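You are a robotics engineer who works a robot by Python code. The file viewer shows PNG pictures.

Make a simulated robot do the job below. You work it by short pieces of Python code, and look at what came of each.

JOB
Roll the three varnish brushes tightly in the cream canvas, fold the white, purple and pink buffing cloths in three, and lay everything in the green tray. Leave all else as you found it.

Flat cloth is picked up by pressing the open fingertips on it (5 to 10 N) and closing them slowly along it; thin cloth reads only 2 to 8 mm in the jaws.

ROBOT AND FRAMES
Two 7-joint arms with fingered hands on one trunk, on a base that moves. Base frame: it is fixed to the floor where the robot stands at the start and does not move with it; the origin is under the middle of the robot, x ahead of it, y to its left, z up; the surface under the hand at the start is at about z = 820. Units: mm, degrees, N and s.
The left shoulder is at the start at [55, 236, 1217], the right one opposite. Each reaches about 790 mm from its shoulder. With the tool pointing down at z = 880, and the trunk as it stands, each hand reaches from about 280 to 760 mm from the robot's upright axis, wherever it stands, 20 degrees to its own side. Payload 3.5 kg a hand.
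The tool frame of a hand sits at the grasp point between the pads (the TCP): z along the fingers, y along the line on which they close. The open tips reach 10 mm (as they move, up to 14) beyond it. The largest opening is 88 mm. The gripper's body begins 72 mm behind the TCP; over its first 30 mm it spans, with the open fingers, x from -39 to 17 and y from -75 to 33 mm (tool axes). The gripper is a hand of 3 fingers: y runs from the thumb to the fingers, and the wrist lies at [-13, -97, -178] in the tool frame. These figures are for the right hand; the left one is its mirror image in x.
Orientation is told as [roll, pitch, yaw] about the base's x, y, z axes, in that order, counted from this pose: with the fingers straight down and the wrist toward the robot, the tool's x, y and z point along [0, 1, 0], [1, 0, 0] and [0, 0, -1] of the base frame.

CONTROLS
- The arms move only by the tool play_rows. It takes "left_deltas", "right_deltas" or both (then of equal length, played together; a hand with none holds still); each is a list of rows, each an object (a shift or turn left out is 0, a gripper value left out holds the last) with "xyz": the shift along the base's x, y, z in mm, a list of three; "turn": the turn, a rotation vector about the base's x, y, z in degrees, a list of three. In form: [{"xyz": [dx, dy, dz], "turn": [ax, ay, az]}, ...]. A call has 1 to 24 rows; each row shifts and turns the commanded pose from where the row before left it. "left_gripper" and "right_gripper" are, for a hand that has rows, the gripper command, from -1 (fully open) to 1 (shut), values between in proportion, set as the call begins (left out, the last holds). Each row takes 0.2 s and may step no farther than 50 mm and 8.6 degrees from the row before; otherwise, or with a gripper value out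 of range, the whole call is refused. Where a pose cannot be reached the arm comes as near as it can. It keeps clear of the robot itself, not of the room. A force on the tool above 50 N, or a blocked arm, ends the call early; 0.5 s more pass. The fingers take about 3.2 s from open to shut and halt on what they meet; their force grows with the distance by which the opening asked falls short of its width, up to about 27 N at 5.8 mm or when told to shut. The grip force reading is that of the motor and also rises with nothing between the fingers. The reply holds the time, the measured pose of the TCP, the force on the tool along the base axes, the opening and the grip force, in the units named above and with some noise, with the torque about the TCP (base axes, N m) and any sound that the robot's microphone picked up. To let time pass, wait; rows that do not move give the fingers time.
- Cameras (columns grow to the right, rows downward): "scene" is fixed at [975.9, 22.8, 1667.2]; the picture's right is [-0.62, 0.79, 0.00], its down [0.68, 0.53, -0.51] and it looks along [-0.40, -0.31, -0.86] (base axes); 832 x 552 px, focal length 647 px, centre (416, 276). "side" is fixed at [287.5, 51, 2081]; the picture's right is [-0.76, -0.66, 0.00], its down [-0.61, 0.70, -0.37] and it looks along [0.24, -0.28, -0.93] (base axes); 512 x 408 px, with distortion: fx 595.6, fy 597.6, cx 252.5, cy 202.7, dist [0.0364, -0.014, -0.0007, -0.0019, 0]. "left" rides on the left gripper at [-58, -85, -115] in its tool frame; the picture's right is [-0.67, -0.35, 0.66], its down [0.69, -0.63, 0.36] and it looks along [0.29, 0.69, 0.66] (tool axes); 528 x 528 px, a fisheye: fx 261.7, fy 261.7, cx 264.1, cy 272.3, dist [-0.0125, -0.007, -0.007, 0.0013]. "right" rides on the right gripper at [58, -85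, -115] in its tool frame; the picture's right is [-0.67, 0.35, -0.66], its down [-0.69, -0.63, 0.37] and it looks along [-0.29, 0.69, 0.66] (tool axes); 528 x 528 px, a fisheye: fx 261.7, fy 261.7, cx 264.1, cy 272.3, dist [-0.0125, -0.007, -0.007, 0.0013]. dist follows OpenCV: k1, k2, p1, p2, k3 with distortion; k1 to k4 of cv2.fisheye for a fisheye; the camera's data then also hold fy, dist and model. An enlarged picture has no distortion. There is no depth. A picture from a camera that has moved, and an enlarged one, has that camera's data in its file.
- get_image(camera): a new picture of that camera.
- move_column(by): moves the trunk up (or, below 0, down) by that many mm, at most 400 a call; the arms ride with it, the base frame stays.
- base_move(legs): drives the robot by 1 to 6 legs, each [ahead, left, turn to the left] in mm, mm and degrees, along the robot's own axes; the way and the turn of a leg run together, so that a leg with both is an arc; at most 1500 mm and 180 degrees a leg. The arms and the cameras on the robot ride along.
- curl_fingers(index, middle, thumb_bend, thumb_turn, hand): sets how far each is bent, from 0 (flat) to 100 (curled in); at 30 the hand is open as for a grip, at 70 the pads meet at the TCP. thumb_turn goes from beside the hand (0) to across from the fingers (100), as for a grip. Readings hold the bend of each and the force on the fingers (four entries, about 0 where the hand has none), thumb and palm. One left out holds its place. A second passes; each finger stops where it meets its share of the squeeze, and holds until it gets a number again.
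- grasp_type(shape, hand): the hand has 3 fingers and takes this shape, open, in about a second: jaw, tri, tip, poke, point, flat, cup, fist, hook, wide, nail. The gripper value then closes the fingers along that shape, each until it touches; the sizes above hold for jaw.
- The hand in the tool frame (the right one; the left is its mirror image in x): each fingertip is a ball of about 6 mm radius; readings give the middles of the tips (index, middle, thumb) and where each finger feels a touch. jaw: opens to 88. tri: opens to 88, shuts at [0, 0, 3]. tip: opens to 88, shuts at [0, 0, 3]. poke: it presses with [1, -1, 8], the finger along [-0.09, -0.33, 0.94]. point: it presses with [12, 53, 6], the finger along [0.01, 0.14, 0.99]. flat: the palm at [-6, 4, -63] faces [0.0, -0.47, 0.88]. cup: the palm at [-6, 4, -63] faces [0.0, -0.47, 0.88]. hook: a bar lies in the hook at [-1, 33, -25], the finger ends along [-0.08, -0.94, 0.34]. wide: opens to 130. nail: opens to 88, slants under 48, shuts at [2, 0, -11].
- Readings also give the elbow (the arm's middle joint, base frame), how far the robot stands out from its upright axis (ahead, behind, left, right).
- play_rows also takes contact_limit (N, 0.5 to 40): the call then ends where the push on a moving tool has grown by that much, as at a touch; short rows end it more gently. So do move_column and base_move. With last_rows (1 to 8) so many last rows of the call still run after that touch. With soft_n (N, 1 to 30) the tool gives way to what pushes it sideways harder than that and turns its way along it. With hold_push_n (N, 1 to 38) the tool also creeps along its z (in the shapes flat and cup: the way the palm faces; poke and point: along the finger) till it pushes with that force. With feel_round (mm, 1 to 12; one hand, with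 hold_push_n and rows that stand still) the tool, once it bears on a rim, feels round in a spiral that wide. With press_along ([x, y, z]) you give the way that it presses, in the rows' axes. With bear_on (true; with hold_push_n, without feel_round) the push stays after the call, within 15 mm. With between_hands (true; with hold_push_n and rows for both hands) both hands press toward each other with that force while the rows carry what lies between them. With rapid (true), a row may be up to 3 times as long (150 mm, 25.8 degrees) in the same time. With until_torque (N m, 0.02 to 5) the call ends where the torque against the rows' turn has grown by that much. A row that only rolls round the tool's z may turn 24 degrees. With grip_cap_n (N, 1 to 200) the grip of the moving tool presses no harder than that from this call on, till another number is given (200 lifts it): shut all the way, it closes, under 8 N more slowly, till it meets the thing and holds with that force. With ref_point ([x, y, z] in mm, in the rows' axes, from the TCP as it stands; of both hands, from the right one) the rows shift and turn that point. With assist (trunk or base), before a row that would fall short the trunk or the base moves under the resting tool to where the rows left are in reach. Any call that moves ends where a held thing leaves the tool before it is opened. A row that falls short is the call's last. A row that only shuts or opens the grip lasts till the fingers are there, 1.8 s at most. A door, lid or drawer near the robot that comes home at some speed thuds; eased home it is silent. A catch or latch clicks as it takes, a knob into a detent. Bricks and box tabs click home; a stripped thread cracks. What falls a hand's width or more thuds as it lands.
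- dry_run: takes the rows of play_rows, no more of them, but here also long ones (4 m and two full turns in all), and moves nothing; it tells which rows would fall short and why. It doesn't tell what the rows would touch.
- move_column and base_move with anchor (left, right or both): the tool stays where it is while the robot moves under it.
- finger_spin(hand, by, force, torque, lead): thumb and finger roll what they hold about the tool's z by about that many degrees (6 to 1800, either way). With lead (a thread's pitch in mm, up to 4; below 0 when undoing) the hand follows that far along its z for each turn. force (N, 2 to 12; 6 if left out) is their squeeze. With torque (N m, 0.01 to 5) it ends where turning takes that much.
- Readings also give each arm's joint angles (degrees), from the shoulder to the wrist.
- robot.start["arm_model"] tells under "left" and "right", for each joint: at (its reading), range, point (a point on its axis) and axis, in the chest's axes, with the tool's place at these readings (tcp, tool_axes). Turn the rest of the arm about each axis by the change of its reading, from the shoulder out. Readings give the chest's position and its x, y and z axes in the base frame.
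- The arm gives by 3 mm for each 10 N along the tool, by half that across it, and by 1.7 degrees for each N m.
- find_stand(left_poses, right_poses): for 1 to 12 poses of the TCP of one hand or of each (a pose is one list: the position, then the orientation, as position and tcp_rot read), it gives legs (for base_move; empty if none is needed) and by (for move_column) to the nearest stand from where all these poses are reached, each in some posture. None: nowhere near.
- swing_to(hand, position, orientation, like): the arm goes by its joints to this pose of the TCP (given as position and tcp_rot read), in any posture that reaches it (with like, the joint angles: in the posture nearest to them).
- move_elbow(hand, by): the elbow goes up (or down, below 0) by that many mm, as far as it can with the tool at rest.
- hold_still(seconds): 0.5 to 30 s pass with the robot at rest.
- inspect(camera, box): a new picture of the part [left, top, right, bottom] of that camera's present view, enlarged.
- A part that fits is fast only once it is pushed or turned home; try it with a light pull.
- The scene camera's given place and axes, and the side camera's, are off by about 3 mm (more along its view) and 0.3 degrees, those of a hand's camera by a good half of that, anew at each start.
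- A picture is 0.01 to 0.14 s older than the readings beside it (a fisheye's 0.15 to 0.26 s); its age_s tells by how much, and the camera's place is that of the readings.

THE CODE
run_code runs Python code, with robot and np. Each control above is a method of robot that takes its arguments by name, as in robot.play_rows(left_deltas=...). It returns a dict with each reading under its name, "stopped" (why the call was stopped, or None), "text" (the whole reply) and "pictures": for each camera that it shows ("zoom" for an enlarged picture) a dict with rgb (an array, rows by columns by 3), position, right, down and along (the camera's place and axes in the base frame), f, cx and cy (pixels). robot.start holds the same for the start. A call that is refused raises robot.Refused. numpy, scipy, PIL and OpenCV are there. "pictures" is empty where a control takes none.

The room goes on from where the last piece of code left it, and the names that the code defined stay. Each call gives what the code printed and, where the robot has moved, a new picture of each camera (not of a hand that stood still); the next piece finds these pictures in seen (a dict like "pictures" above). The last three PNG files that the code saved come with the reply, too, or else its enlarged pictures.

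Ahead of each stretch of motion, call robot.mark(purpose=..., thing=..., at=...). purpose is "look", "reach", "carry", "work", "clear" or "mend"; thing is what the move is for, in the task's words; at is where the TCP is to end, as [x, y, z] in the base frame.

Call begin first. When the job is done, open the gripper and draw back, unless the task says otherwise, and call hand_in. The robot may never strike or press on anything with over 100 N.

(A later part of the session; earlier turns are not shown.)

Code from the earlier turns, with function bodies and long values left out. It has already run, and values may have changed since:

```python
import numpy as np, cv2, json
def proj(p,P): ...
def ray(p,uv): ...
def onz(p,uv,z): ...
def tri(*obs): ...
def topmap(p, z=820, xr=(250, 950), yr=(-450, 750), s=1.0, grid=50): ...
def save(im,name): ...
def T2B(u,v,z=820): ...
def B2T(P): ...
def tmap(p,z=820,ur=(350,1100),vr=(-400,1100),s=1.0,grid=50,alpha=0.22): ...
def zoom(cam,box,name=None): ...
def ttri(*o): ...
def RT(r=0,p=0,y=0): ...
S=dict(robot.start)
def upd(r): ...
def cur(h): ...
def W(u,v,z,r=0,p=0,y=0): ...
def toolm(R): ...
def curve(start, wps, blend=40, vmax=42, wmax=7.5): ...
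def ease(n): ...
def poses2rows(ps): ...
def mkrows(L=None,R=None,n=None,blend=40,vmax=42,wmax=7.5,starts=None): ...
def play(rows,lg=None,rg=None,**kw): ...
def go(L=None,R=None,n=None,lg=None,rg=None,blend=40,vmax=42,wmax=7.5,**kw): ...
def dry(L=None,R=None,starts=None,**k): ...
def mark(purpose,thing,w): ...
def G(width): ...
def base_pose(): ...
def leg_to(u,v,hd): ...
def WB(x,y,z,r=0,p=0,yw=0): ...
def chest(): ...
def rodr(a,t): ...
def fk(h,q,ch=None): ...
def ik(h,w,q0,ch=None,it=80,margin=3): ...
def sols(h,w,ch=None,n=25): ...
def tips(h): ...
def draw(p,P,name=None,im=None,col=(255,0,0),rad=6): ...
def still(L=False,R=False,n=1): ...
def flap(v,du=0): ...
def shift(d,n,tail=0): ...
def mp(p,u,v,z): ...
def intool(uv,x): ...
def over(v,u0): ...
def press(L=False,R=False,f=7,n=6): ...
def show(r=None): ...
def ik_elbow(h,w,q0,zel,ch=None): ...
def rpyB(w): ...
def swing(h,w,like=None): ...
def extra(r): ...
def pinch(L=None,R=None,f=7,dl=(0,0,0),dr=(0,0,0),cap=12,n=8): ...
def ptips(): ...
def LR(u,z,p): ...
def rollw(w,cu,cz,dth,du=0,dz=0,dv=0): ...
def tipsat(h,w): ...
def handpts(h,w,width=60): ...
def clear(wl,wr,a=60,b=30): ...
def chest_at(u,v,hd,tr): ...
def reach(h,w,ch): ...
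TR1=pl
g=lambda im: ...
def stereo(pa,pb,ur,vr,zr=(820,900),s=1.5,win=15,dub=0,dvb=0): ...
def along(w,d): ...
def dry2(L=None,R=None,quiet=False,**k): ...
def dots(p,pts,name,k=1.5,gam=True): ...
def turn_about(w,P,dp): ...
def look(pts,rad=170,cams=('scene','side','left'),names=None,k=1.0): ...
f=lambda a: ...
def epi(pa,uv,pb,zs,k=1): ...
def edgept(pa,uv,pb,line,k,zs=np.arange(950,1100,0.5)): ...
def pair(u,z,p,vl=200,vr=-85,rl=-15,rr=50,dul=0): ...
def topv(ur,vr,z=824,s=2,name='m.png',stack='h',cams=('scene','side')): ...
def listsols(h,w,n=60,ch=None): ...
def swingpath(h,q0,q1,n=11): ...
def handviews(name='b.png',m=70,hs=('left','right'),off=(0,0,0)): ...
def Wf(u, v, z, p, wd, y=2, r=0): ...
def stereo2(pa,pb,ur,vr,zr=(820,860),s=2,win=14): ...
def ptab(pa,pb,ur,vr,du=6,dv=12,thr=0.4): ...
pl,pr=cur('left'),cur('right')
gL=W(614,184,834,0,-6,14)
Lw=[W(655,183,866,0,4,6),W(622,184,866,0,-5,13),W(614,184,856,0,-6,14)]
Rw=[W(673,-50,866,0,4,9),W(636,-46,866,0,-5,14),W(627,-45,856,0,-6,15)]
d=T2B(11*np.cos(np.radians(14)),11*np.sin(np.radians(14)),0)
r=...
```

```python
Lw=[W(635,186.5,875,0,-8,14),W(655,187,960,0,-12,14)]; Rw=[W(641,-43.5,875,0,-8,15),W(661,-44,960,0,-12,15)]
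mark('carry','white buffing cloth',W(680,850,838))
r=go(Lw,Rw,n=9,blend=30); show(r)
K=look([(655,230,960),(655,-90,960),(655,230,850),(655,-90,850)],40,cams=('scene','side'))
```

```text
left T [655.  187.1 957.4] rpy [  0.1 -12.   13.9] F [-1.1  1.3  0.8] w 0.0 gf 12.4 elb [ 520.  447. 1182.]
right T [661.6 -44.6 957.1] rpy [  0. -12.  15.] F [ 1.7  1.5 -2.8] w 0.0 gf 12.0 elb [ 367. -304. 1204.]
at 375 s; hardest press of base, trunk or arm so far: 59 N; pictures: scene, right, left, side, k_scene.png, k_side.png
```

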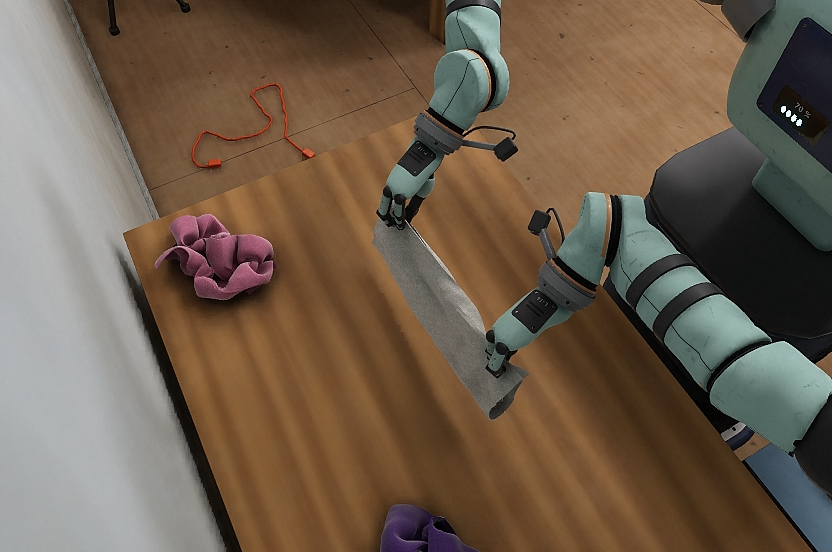

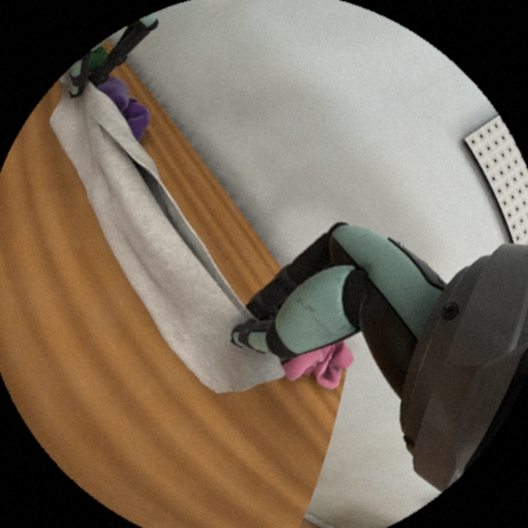

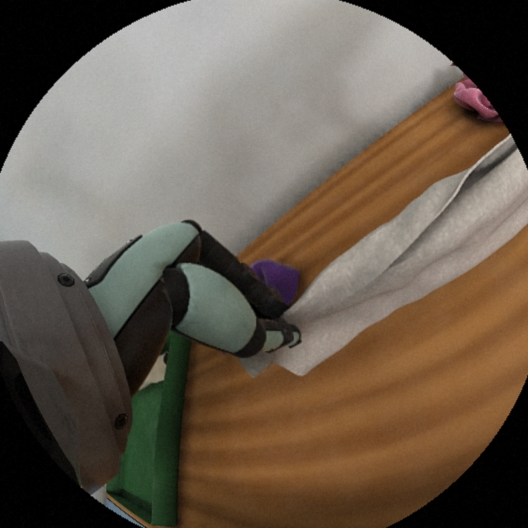

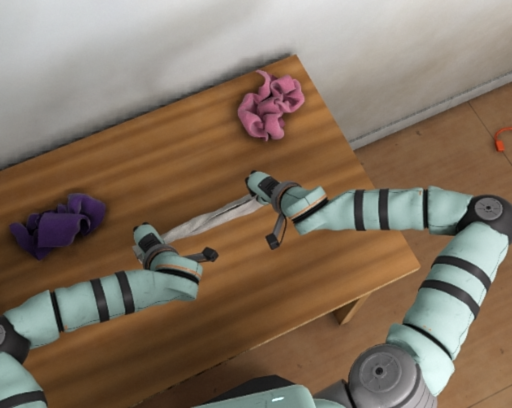

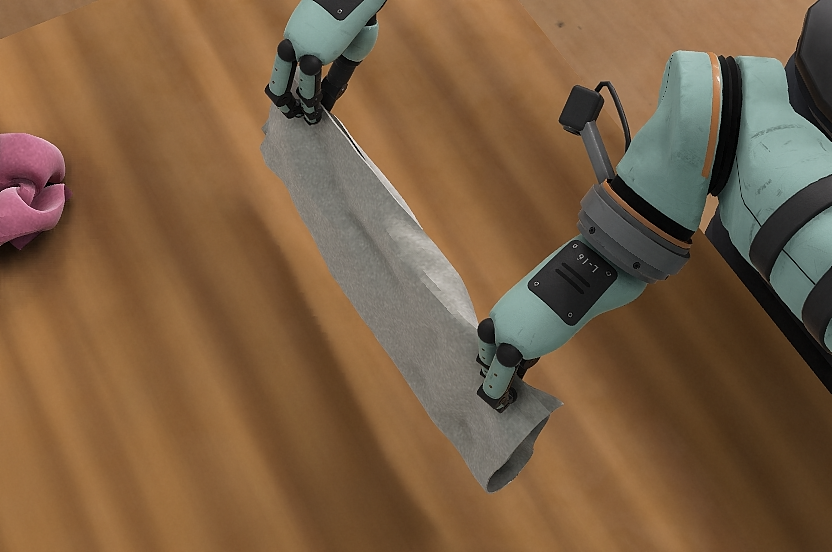

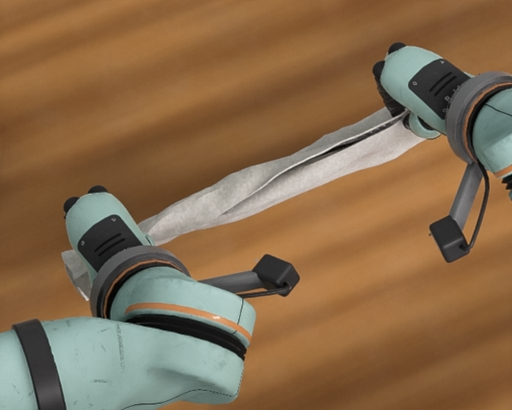

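```python
mark('carry','white buffing cloth',W(680,850,838))
r=upd(robot.base_move(legs=[leg_to(148,172,25)])); print(extra(r),base_pose()); show(r)
if not r['stopped']:
    Lw=[W(630,560,1040,3,-16,28),W(672,852,1085,7,-24,15)]; Rw=[W(690,337,1040,8,-16,29),W(672,620.5,1085,18,-24,16)]
    if dry2(Lw,Rw,n=18,blend=150):
        r=go(Lw,Rw,n=18,blend=150); show(r)
```

```text
[] (np.float64(150.6548892080017), np.float64(173.82889390928295), np.float64(24.799999999999997))
left T [597.6 373.7 956.9] rpy [  0.2 -12.   38.7] F [-1.4  1.5  1.9] w 0.0 gf 12.4 elb [ 366.  554. 1182.]
right T [700.4 166.1 957.3] rpy [  0.  -12.   39.8] F [ 1.7  2.6 -1. ] w 0.0 gf 12.2 elb [ 542. -193. 1204.]
18 rows: every row is in reach
left T [ 671.7  852.8 1085.3] rpy [  6.8 -24.2  15.1] F [-2.   1.8  0.5] w 0.0 gf 12.1 elb [ 258.  671. 1226.]
right T [ 672.1  623.8 1085.5] rpy [ 17.6 -24.1  16.1] F [ 1.9  0.3 -2.8] w 0.0 gf 11.6 elb [ 472.  234. 1213.]
at 381 s; hardest press of base, trunk or arm so far: 59 N; pictures: scene, right, left, side
```

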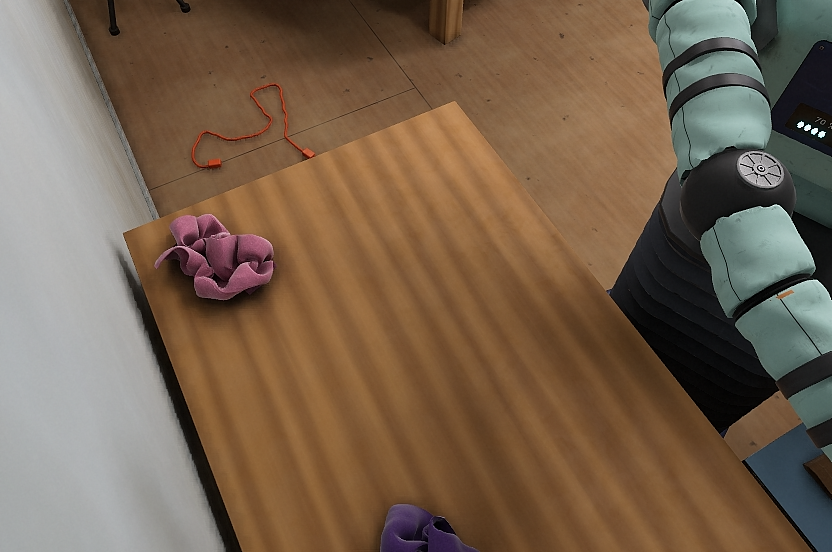

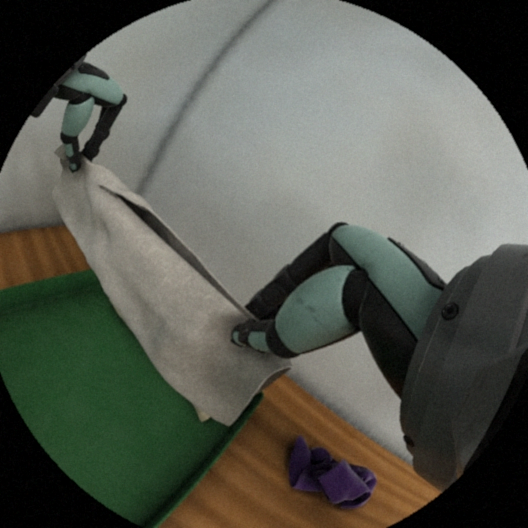

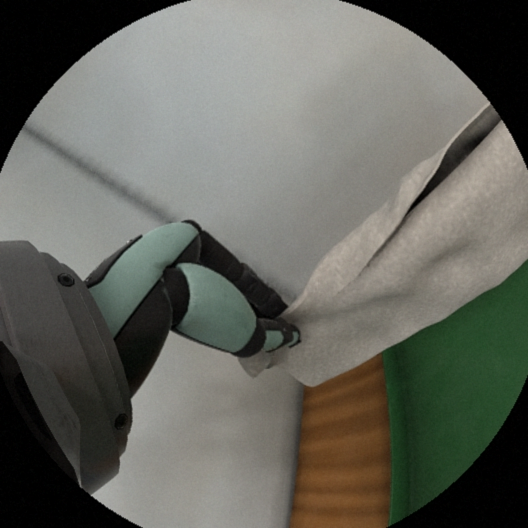

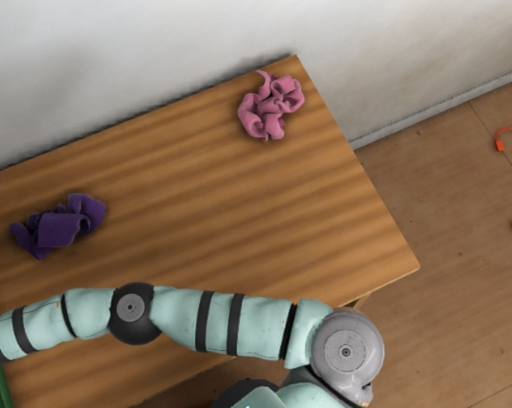

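```python
a=tmap(seen['left'],z=868,ur=(440,900),vr=(500,980),s=1.3,grid=20,alpha=0.12); b=tmap(seen['right'],z=868,ur=(440,900),vr=(500,980),s=1.3,grid=20,alpha=0.12)
save(g(np.hstack([a,b])),'m.png')
a=tmap(seen['scene'],z=820,ur=(150,500),vr=(-50,520),s=1.3,grid=20,alpha=0.12); b=tmap(seen['side'],z=820,ur=(150,500),vr=(-50,520),s=1.3,grid=20,alpha=0.12)
save((255*(np.hstack([a,b])/255.)**0.5).astype(np.uint8),'m2.png')
```

```text
at 381 s; hardest press of base, trunk or arm so far: 59 N; pictures: m.png, m2.png
```

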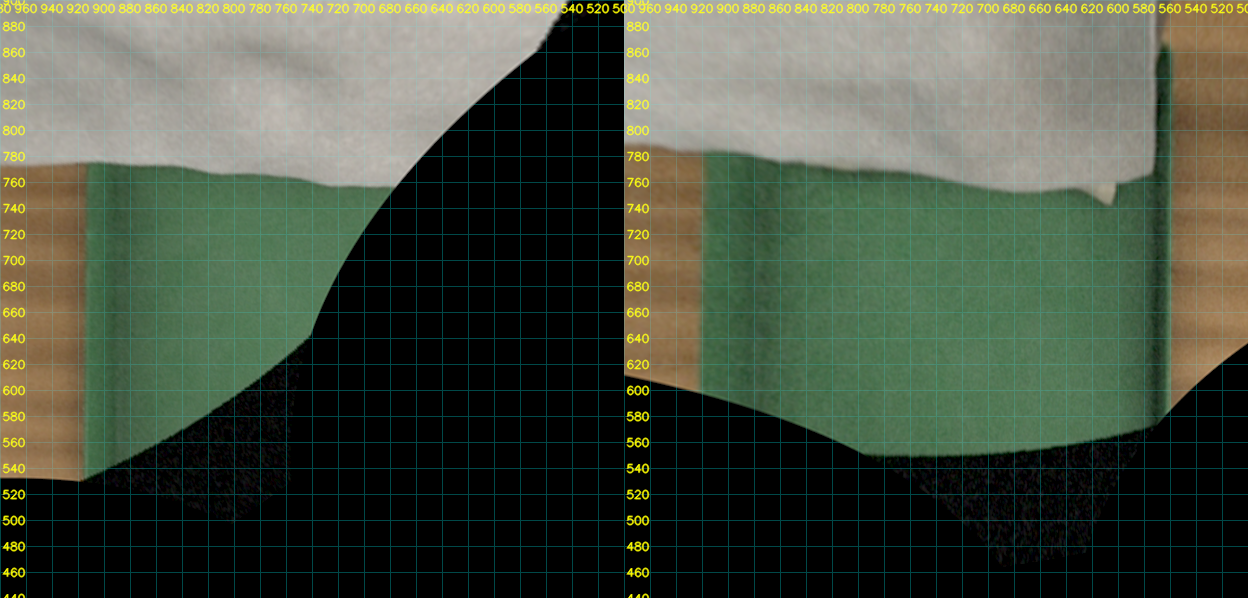

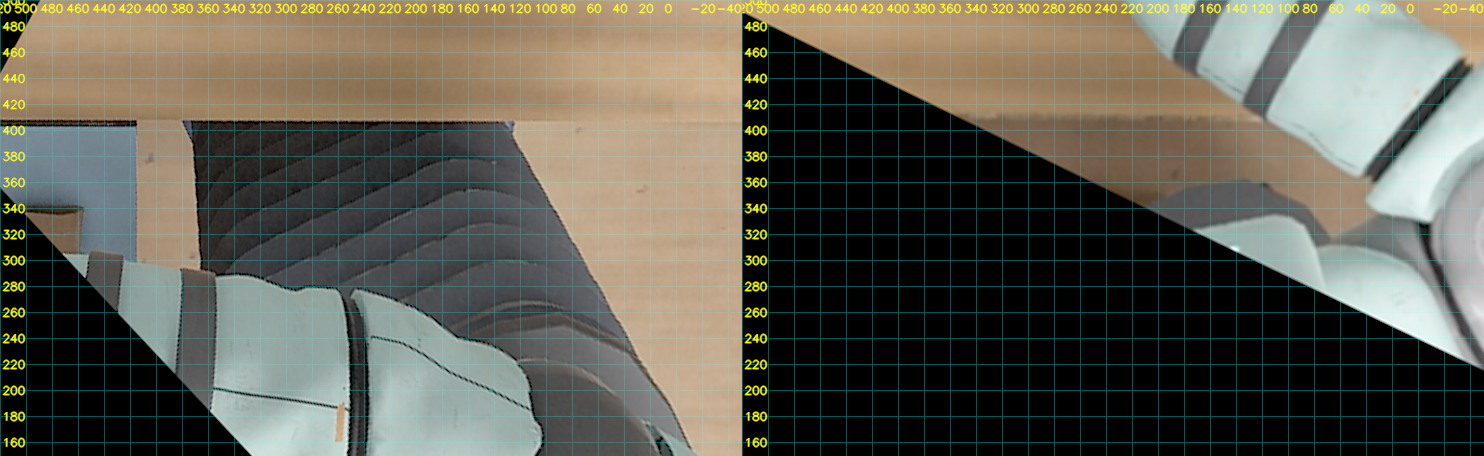

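```python
r=upd(robot.move_column(by=-125)); print(extra(r)); show(r)
Lw=[W(745,853,935,9,-30,17),W(768,853,905,10,-32,18),W(742,853,878,8,-28,17),W(708,853,850,4,-20,15),W(692,853,838,2,-12,14)]
Rw=[W(745,623,942,20,-28,18),W(768,623,917,22,-30,18),W(738,623,888,18,-26,17),W(697,623,853,10,-20,16),W(679,623,838,6,-12,15)]
dry2(Lw,Rw,n=18,blend=20)
ps=robot.get_image(camera='side')['pictures']['side']; ps2=robot.get_image(camera='scene')['pictures']['scene']
a=tmap(ps2,z=820,ur=(150,500),vr=(-50,520),s=1.3,grid=20,alpha=0.12); b=tmap(ps,z=820,ur=(150,500),vr=(-50,520),s=1.3,grid=20,alpha=0.12)
save((255*(np.hstack([a,b])/255.)**0.5).astype(np.uint8),'m2.png')
```

```text
[]
left T [669.5 851.3 963.3] rpy [  6.8 -24.2  14.8] F [-1.3  2.   0. ] w 0.0 gf 12.0 elb [ 242.  716. 1041.]
right T [671.  622.2 962.6] rpy [ 17.7 -24.1  16. ] F [ 2.3  1.8 -2.2] w 0.0 gf 12.3 elb [491. 247. 977.]
18 rows: right hand would fall short: row 14, 15, 16, 17 (row 14: the arm would meet the robot's body; short by 4.0 mm and 1.0 degrees; the last pose is in reach with the trunk moved by -100.0 mm; with assist the robot looks for a place from which the rows are in reach)
at 384 s; hardest press of base, trunk or arm so far: 59 N; pictures: scene, right, left, side, m2.png
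```

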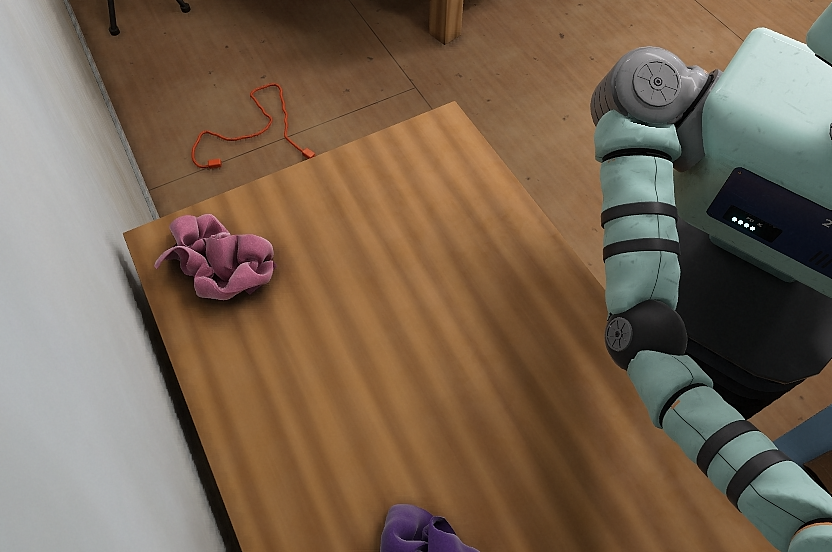

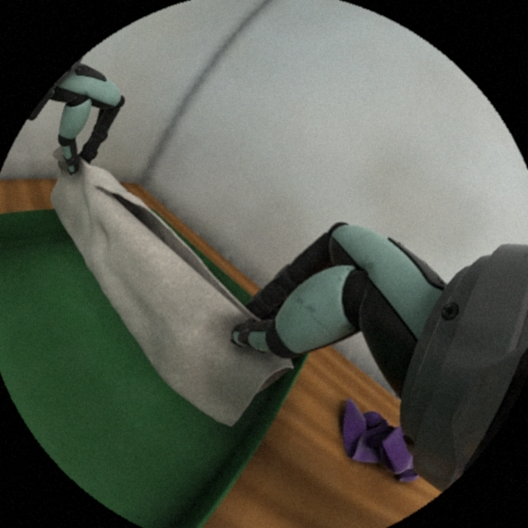

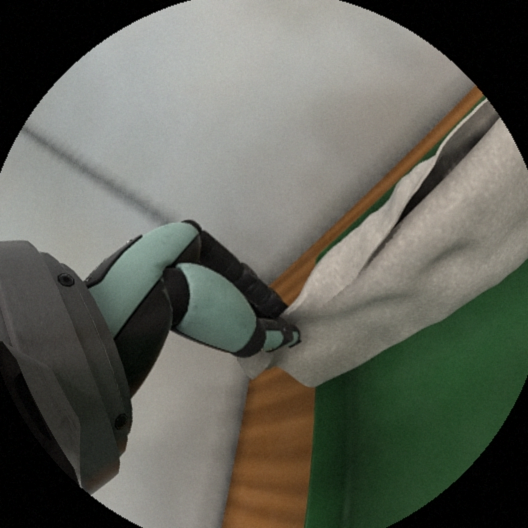

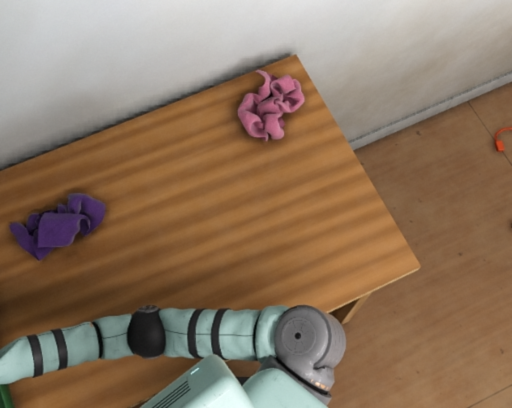

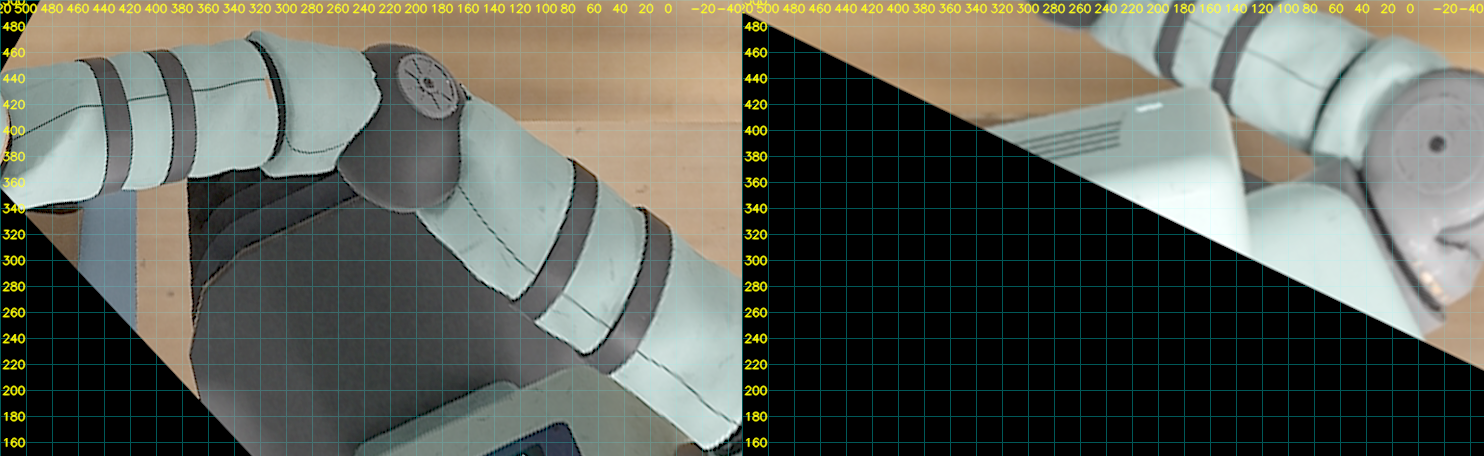

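```python
Lw=[W(745,853,935,9,-30,17),W(768,853,905,10,-32,18),W(742,853,878,8,-28,17),W(708,853,850,4,-20,15),W(692,853,838,2,-12,14)]
Rw=[W(745,623,942,20,-26,18),W(768,623,917,22,-26,18),W(738,623,888,22,-22,19),W(697,623,854,21,-14,21),W(679,623,840,20,-8,22)]
ok=dry2(Lw,Rw,n=18,blend=20)
q=S['right_joint angles']; print(q)
for w in Rw:
    q,e,pts=ik('right',w,q); print(q.round(),round(e,1),B2T(pts[3]).round(),B2T(pts[5]).round())
P,rr=handpts('right',Rw[-1],30); T_=np.array([B2T(p) for p in P]); print(np.c_[T_[:,1]-rr,T_[:,2]-rr][4::5].round())
```

```text
18 rows: every row is in reach
[85.1, -13.1, -25.0, 57.0, 8.3, -85.6, 91.1]
[ 89.  -6. -28.  43.   9. -63.  85.] 0.1 [522. 238. 997.] [ 617.  505. 1046.]
[ 90.  -5. -30.  34.   8. -52.  84.] 0.3 [ 524.  238. 1003.] [ 642.  499. 1018.]
[ 85.  -7. -29.  41.  10. -57.  84.] 0.1 [518. 233. 978.] [ 622.  500. 1000.]
[ 82.  -9. -28.  44.  15. -64.  82.] 0.1 [505. 235. 961.] [600. 505. 987.]
[ 83. -11. -25.  41.  20. -67.  80.] 0.1 [498. 242. 966.] [596. 511. 988.]
[[611. 872.]
 [585. 901.]
 [544. 901.]
 [511. 908.]
 [469. 946.]
 [589. 862.]
 [568. 896.]
 [577. 933.]
 [552. 946.]]
at 384 s; hardest press of base, trunk or arm so far: 59 N; pictures: scene, side
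```

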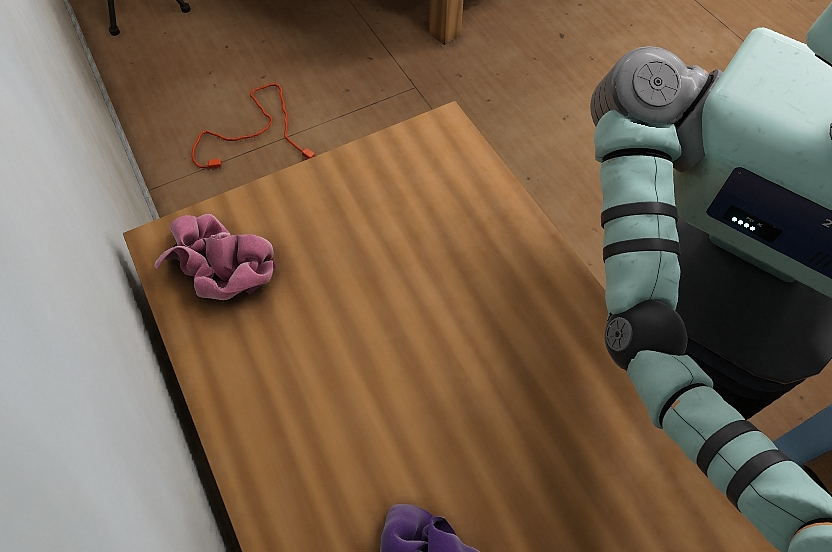

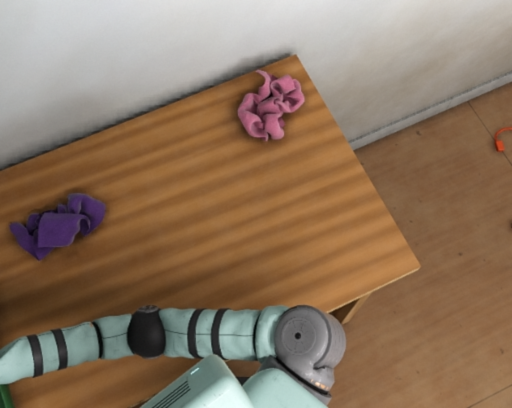

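```python
r=go(Lw,Rw,n=17,blend=20); show(r); ptips()
def traymap(name='m.png',z=832,ur=(440,880),vr=(530,950),s=1.6,hs=('left','right')):
    ims=[];out={}
    for h in hs:
        p=robot.get_image(camera=h)['pictures'][h]; out[h]=p; ims.append(tmap(p,z=z,ur=ur,vr=vr,s=s,grid=20,alpha=0.12))
    save((255*(np.hstack(ims)/255.)**0.8).astype(np.uint8),name); return out
TM=traymap()
```

```text
left T [694.5 853.5 837.8] rpy [  2.  -11.8  14.3] F [2.  2.5 7.6] w 0.0 gf 11.7 elb [ 324.  666. 1012.]
right T [680.2 622.9 840.2] rpy [19.8 -8.1 22. ] F [3.3 2.4 5.8] w 0.0 gf 11.7 elb [ 531.  229. 1007.]
left [[696.3, 850.9, 835.4], [695.7, 862.3, 834.5], [683.9, 852.0, 831.0]]
right [[681.0, 626.4, 838.4], [685.1, 615.5, 834.5], [670.4, 621.0, 835.8]]
at 388 s; hardest press of base, trunk or arm so far: 59 N; pictures: scene, right, left, side, m.png
```

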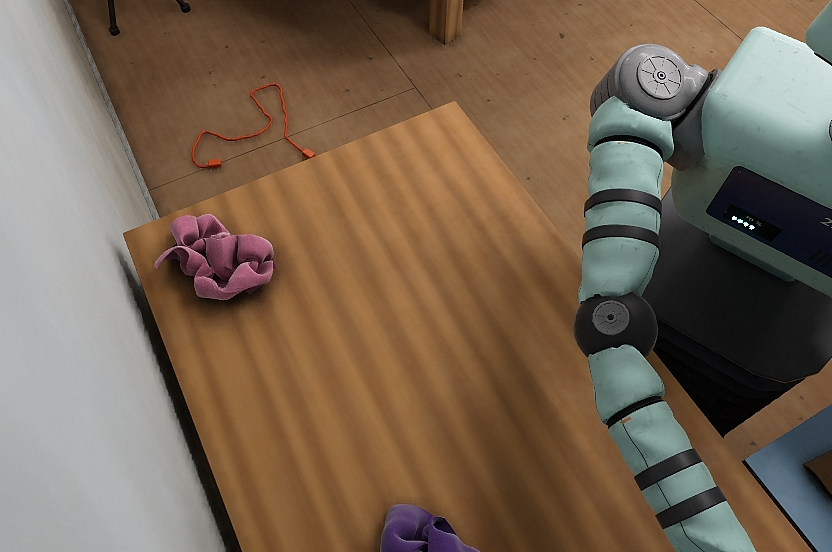

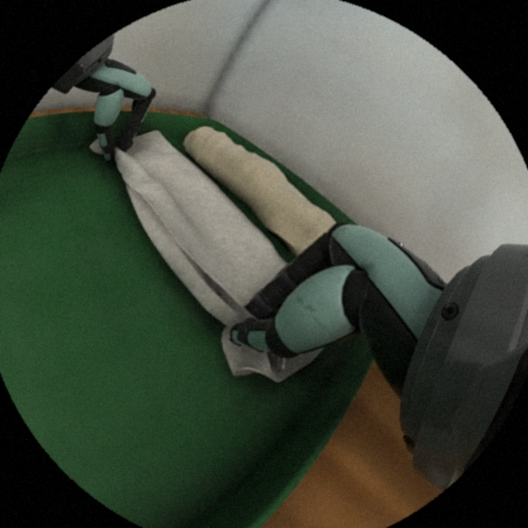

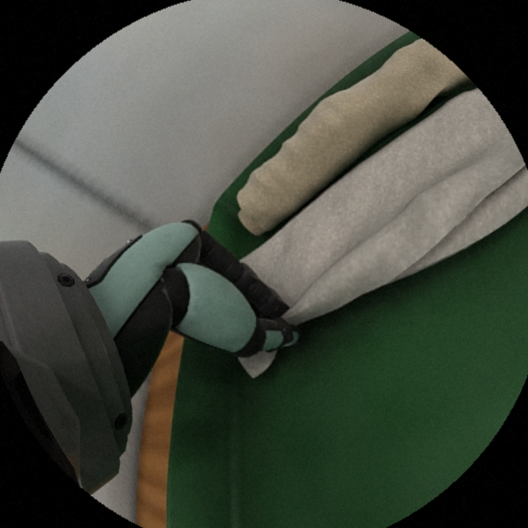

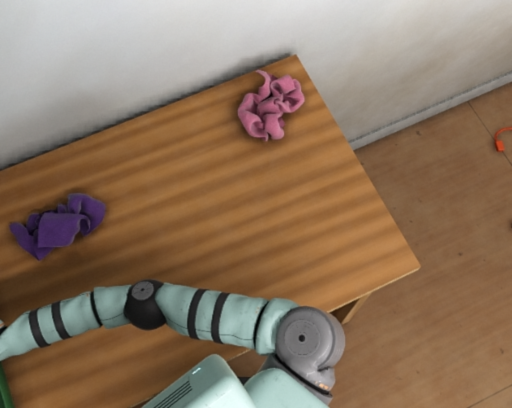

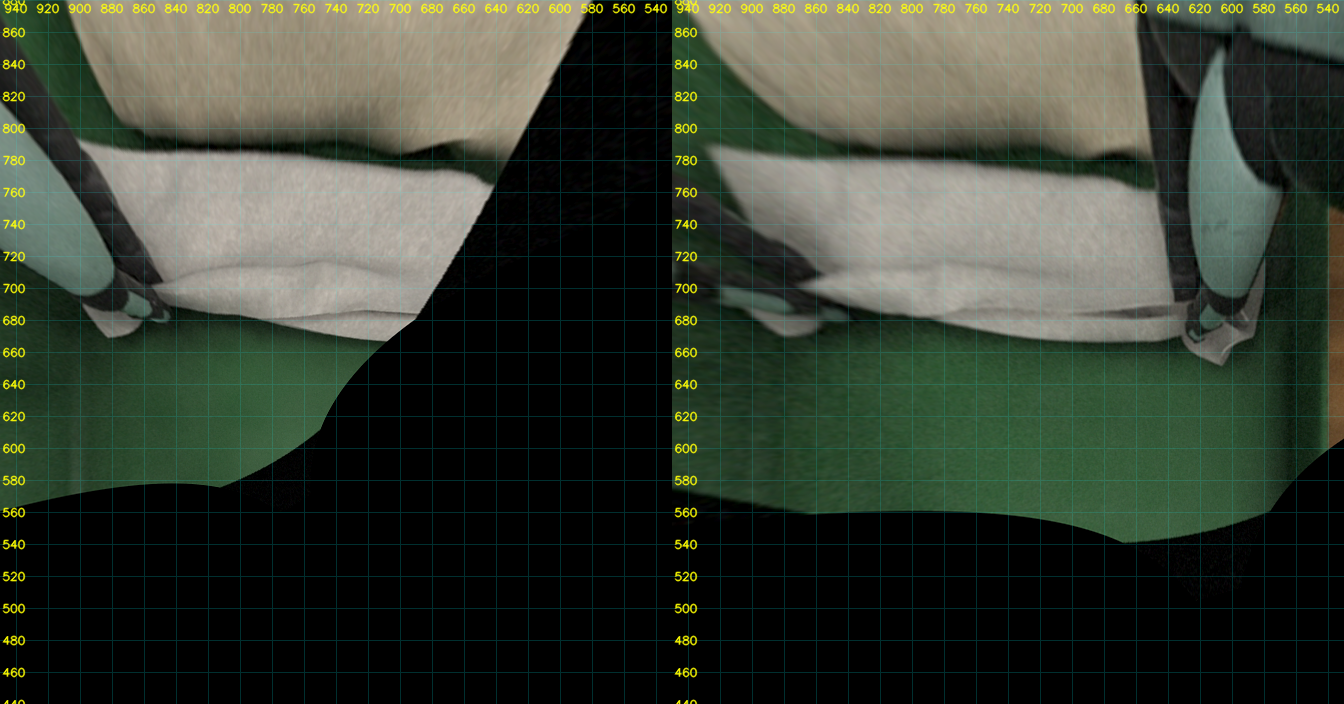

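```python
mark('clear','white buffing cloth',W(640,830,960))
r=go([W(682,850.5,845,2,-12,14)],[W(673,620.5,847,20,-8,22)],n=6,lg=G(34),rg=G(34))
r=go([W(678,849,890,2,-12,14),W(670,835,965,2,-6,12)],[W(670,615,890,20,-8,22),W(680,590,965,14,-4,30)],n=8,blend=30); show(r)
TM=traymap(z=834)
```

```text
left T [669.2 835.1 965.5] rpy [ 2.  -5.7 12. ] F [-0.4  0.5  0.1] w 35.7 gf 0.0 elb [ 302.  690. 1071.]
right T [679.5 590.  965. ] rpy [14.  -4.3 30.2] F [ 3.1  1.7 -2. ] w 35.5 gf 0.0 elb [ 568.  205. 1073.]
at 392 s; hardest press of base, trunk or arm so far: 59 N; pictures: scene, right, left, side, m.png
```

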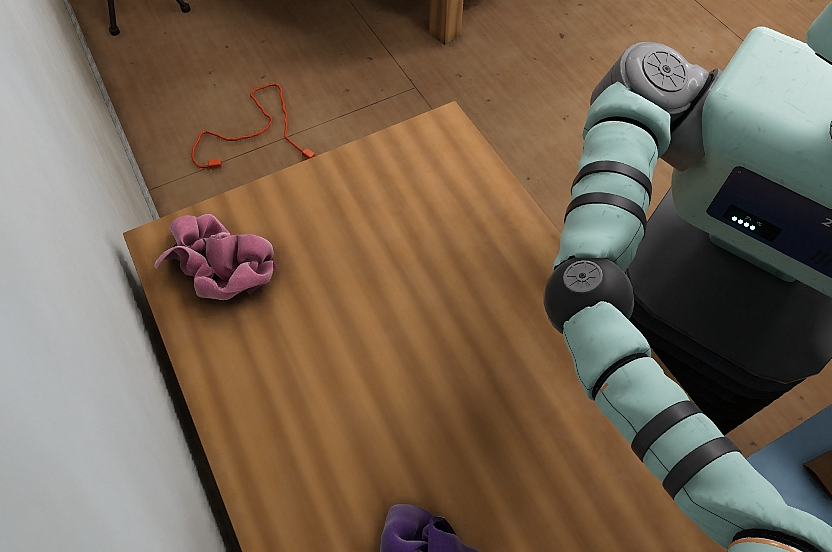

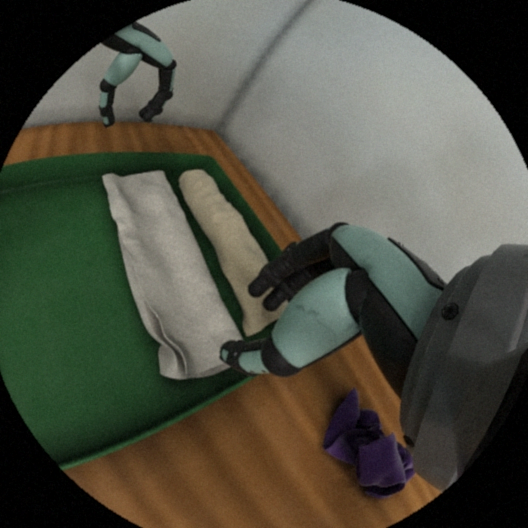

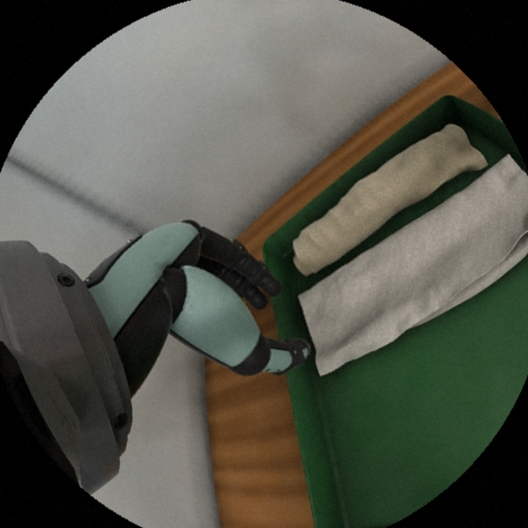

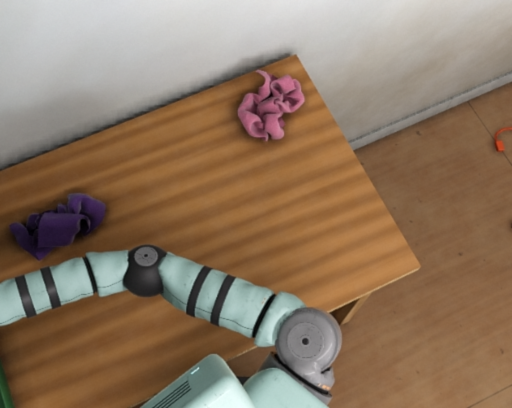

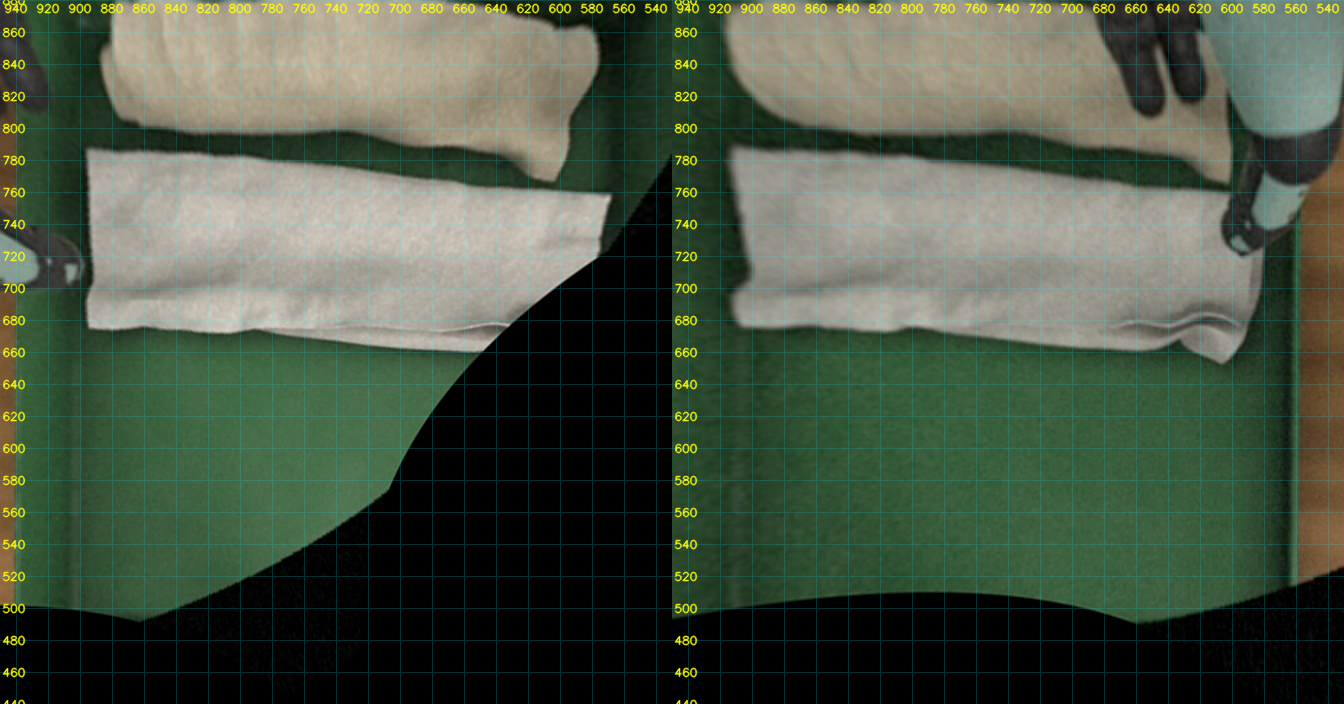

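```python
zl=zoom('left',(280,105,500,290)); zr=zoom('right',(165,155,305,345))
save(cv2.resize(np.hstack([g(zl['rgb']),g(zr['rgb'])]),None,fx=1.35,fy=1.35,interpolation=cv2.INTER_CUBIC),'b.png')
Z,C=stereo2(zl,zr,(760,880),(580,900),zr=(820,880),s=2,win=16)
vs=range(880,600,-20); print('   ',*['%4d'%v for v in vs])
for u in range(870,764,-6): print(u,*[('%4d'%Z[int((880-u)*2),int((900-v)*2)] if C[int((880-u)*2),int((900-v)*2)]>0.4 else '   .') for v in vs])
print(B2T(zl['position']),B2T(zr['position']))
```

```text
880  860  840  820  800  780  760  740  720  700  680  660  640  620
870  876  877  876  876  877  876  876  877  877  875    .    .    .    .
864  877  879  857  842  879  879  879  879  879  879    .    .    .    .
858  879  879  862  844  879  879  879  879  879  879  879    .    .    .
852  840  866  866  865  865  868  869  870  867  865  864    .    .  820
846    .  869  870  866  868  871  873  874  870  868  866    .    .  821
840    .  872  871  865  870  873  876  874  871  868  866  870    .  840
834  872  873  872  866  869  872  877  873  869  868  868    .    .    .
828  874  874  873  869  870  872  877  874  871  871  871    .    .    .
822  874  874  874  874  874  875  877  877  876  875  874    .    .    .
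816  874  874  875  820  820  820  876  821  879  870    .    .  855    .
810  863  873  827  820  820  820  826  826  827  870  820    .    .    .
804  820  820  829  820  820  820  820  828  831  828  821  823  820    .
798  827  826  829  824  826  825  826  830  832  830  829  830  827    .
792  835  821  829  828  830  829  827  833  831  830  831  835  830  842
786  840  827  826  830  834  834  832  832  832  831  831  835  831  841
780  842  833  832  831  833  834  833  834  834  832  836  834  830  829
774  842  840  839  836  836  833  833  834  835  834  834  836  830  829
768    .  848  845  843  841  839  838  836  835  834  836  838  833  831
[ 588.47916764  754.68239628 1070.        ] [ 584.58065328  567.54273831 1084.1       ]
at 392 s; hardest press of base, trunk or arm so far: 59 N; pictures: b.png
```

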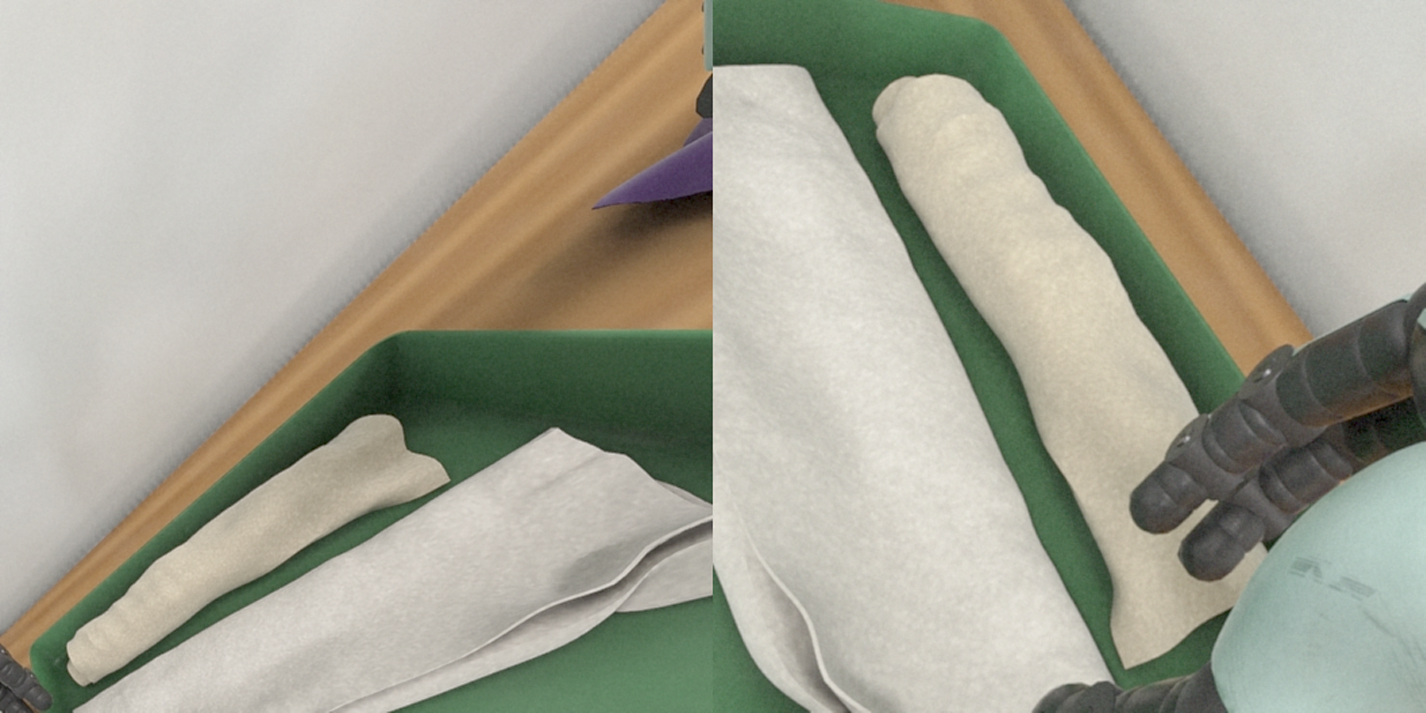

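```python
gam=lambda im,k=0.55:(255*(im/255.)**k).astype(np.uint8)
p1=zoom('scene',(370,490,490,552)); p2=zoom('side',(0,180,115,272)); p3=zoom('right',(315,385,425,505))
save(gam(p1['rgb']),'p1.png'); save(cv2.resize(gam(p2['rgb']),None,fx=1.8,fy=1.8,interpolation=cv2.INTER_CUBIC),'p2.png'); save(cv2.resize(gam(p3['rgb'],0.5),None,fx=1.6,fy=1.6,interpolation=cv2.INTER_CUBIC),'p3.png')
```

```text
at 392 s; hardest press of base, trunk or arm so far: 59 N; pictures: p1.png, p2.png, p3.png
```

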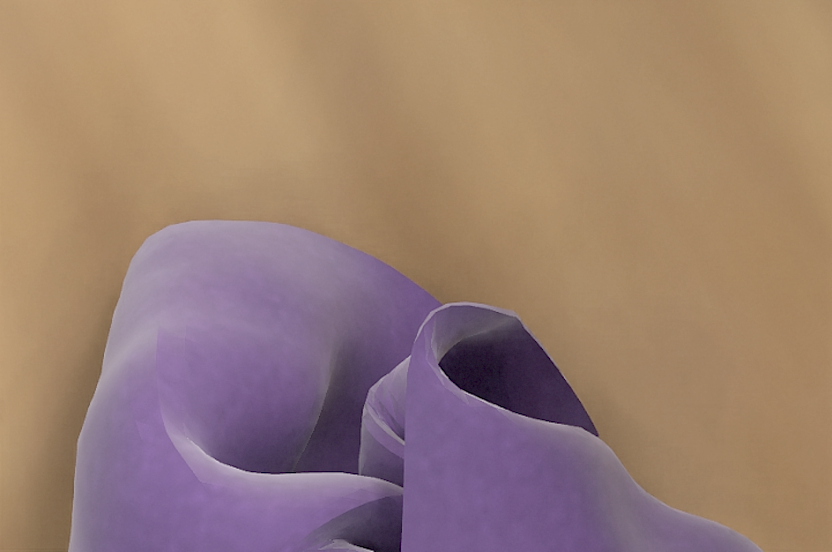

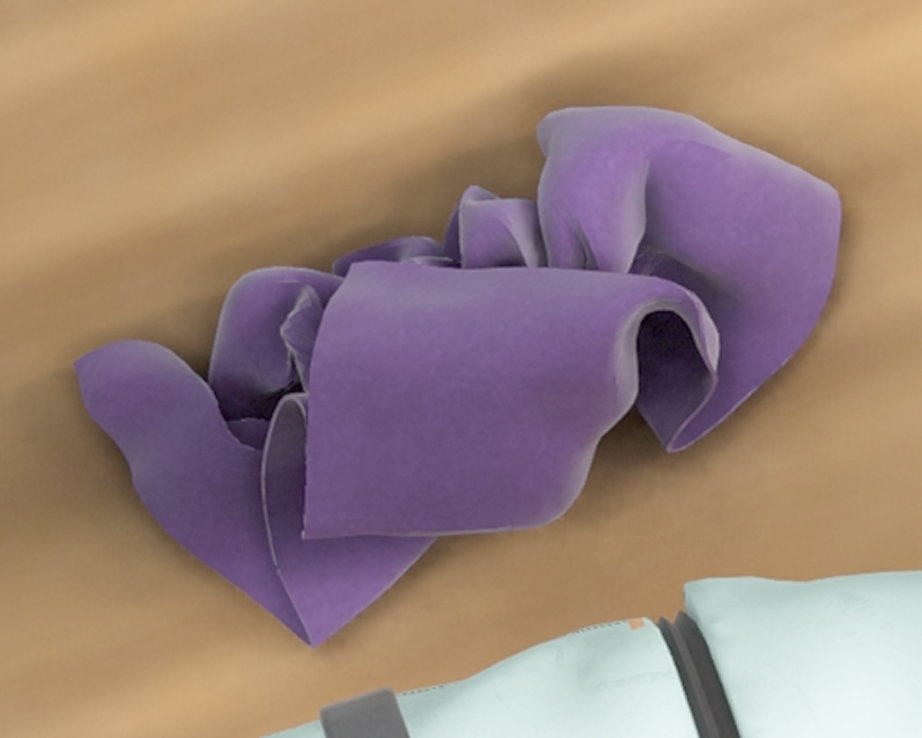

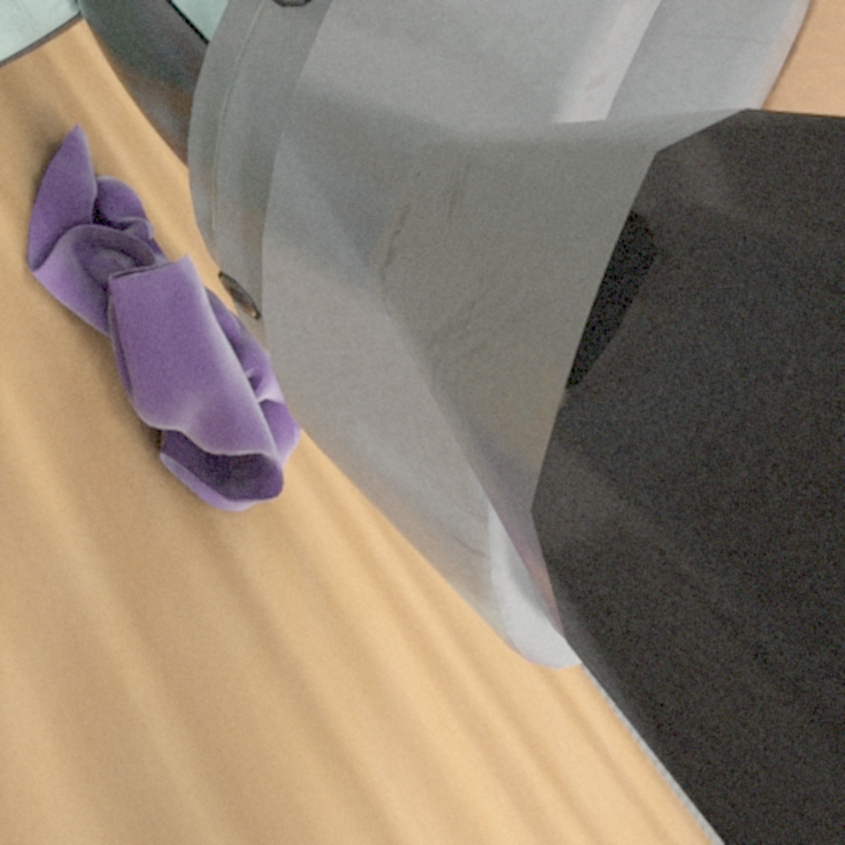

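```python
for nm,a,b in [('P1',(75,363),(79,125)),('P2',(303,538),(112,277)),('fold',(315,648),(30,268)),('far',(352,263),(190,258)),('nr',(560,515),(150,425)),('rt',(672,450),(162,457)),('lp',(290,398),(88,225))]:
    print(nm,ttri((p2,(a[0]/1.8,a[1]/1.8)),(p3,(b[0]/1.6,b[1]/1.6))))
p4=zoom('right',(318,392,368,442)); save(cv2.resize(gam(p4['rgb'],0.5),None,fx=1.6,fy=1.6,interpolation=cv2.INTER_CUBIC),'p3.png')
a=tmap(TR1,z=840,ur=(740,940),vr=(230,500),s=3,grid=20,alpha=0.1); b=tmap(p2,z=840,ur=(740,940),vr=(230,500),s=3,grid=20,alpha=0.1)
save(gam(b),'m.png')
```

```text
P1 (array([880.8, 452.8, 828.9]), [0.1, 0.1])
P2 (array([791.6, 405.9, 860. ]), [0.5, 0.5])
fold (array([780. , 421.7, 814.5]), [0.1, 0.1])
far (array([857.4, 367.7, 863.1]), [1.5, 1.5])
nr (array([774.9, 344.4, 841.5]), [0.7, 0.7])
rt (array([787.6, 313.2, 820.3]), [1.5, 1.5])
lp (array([848.5, 403.1, 813.7]), [4.2, 4.2])
at 392 s; hardest press of base, trunk or arm so far: 59 N; pictures: p3.png, m.png
```

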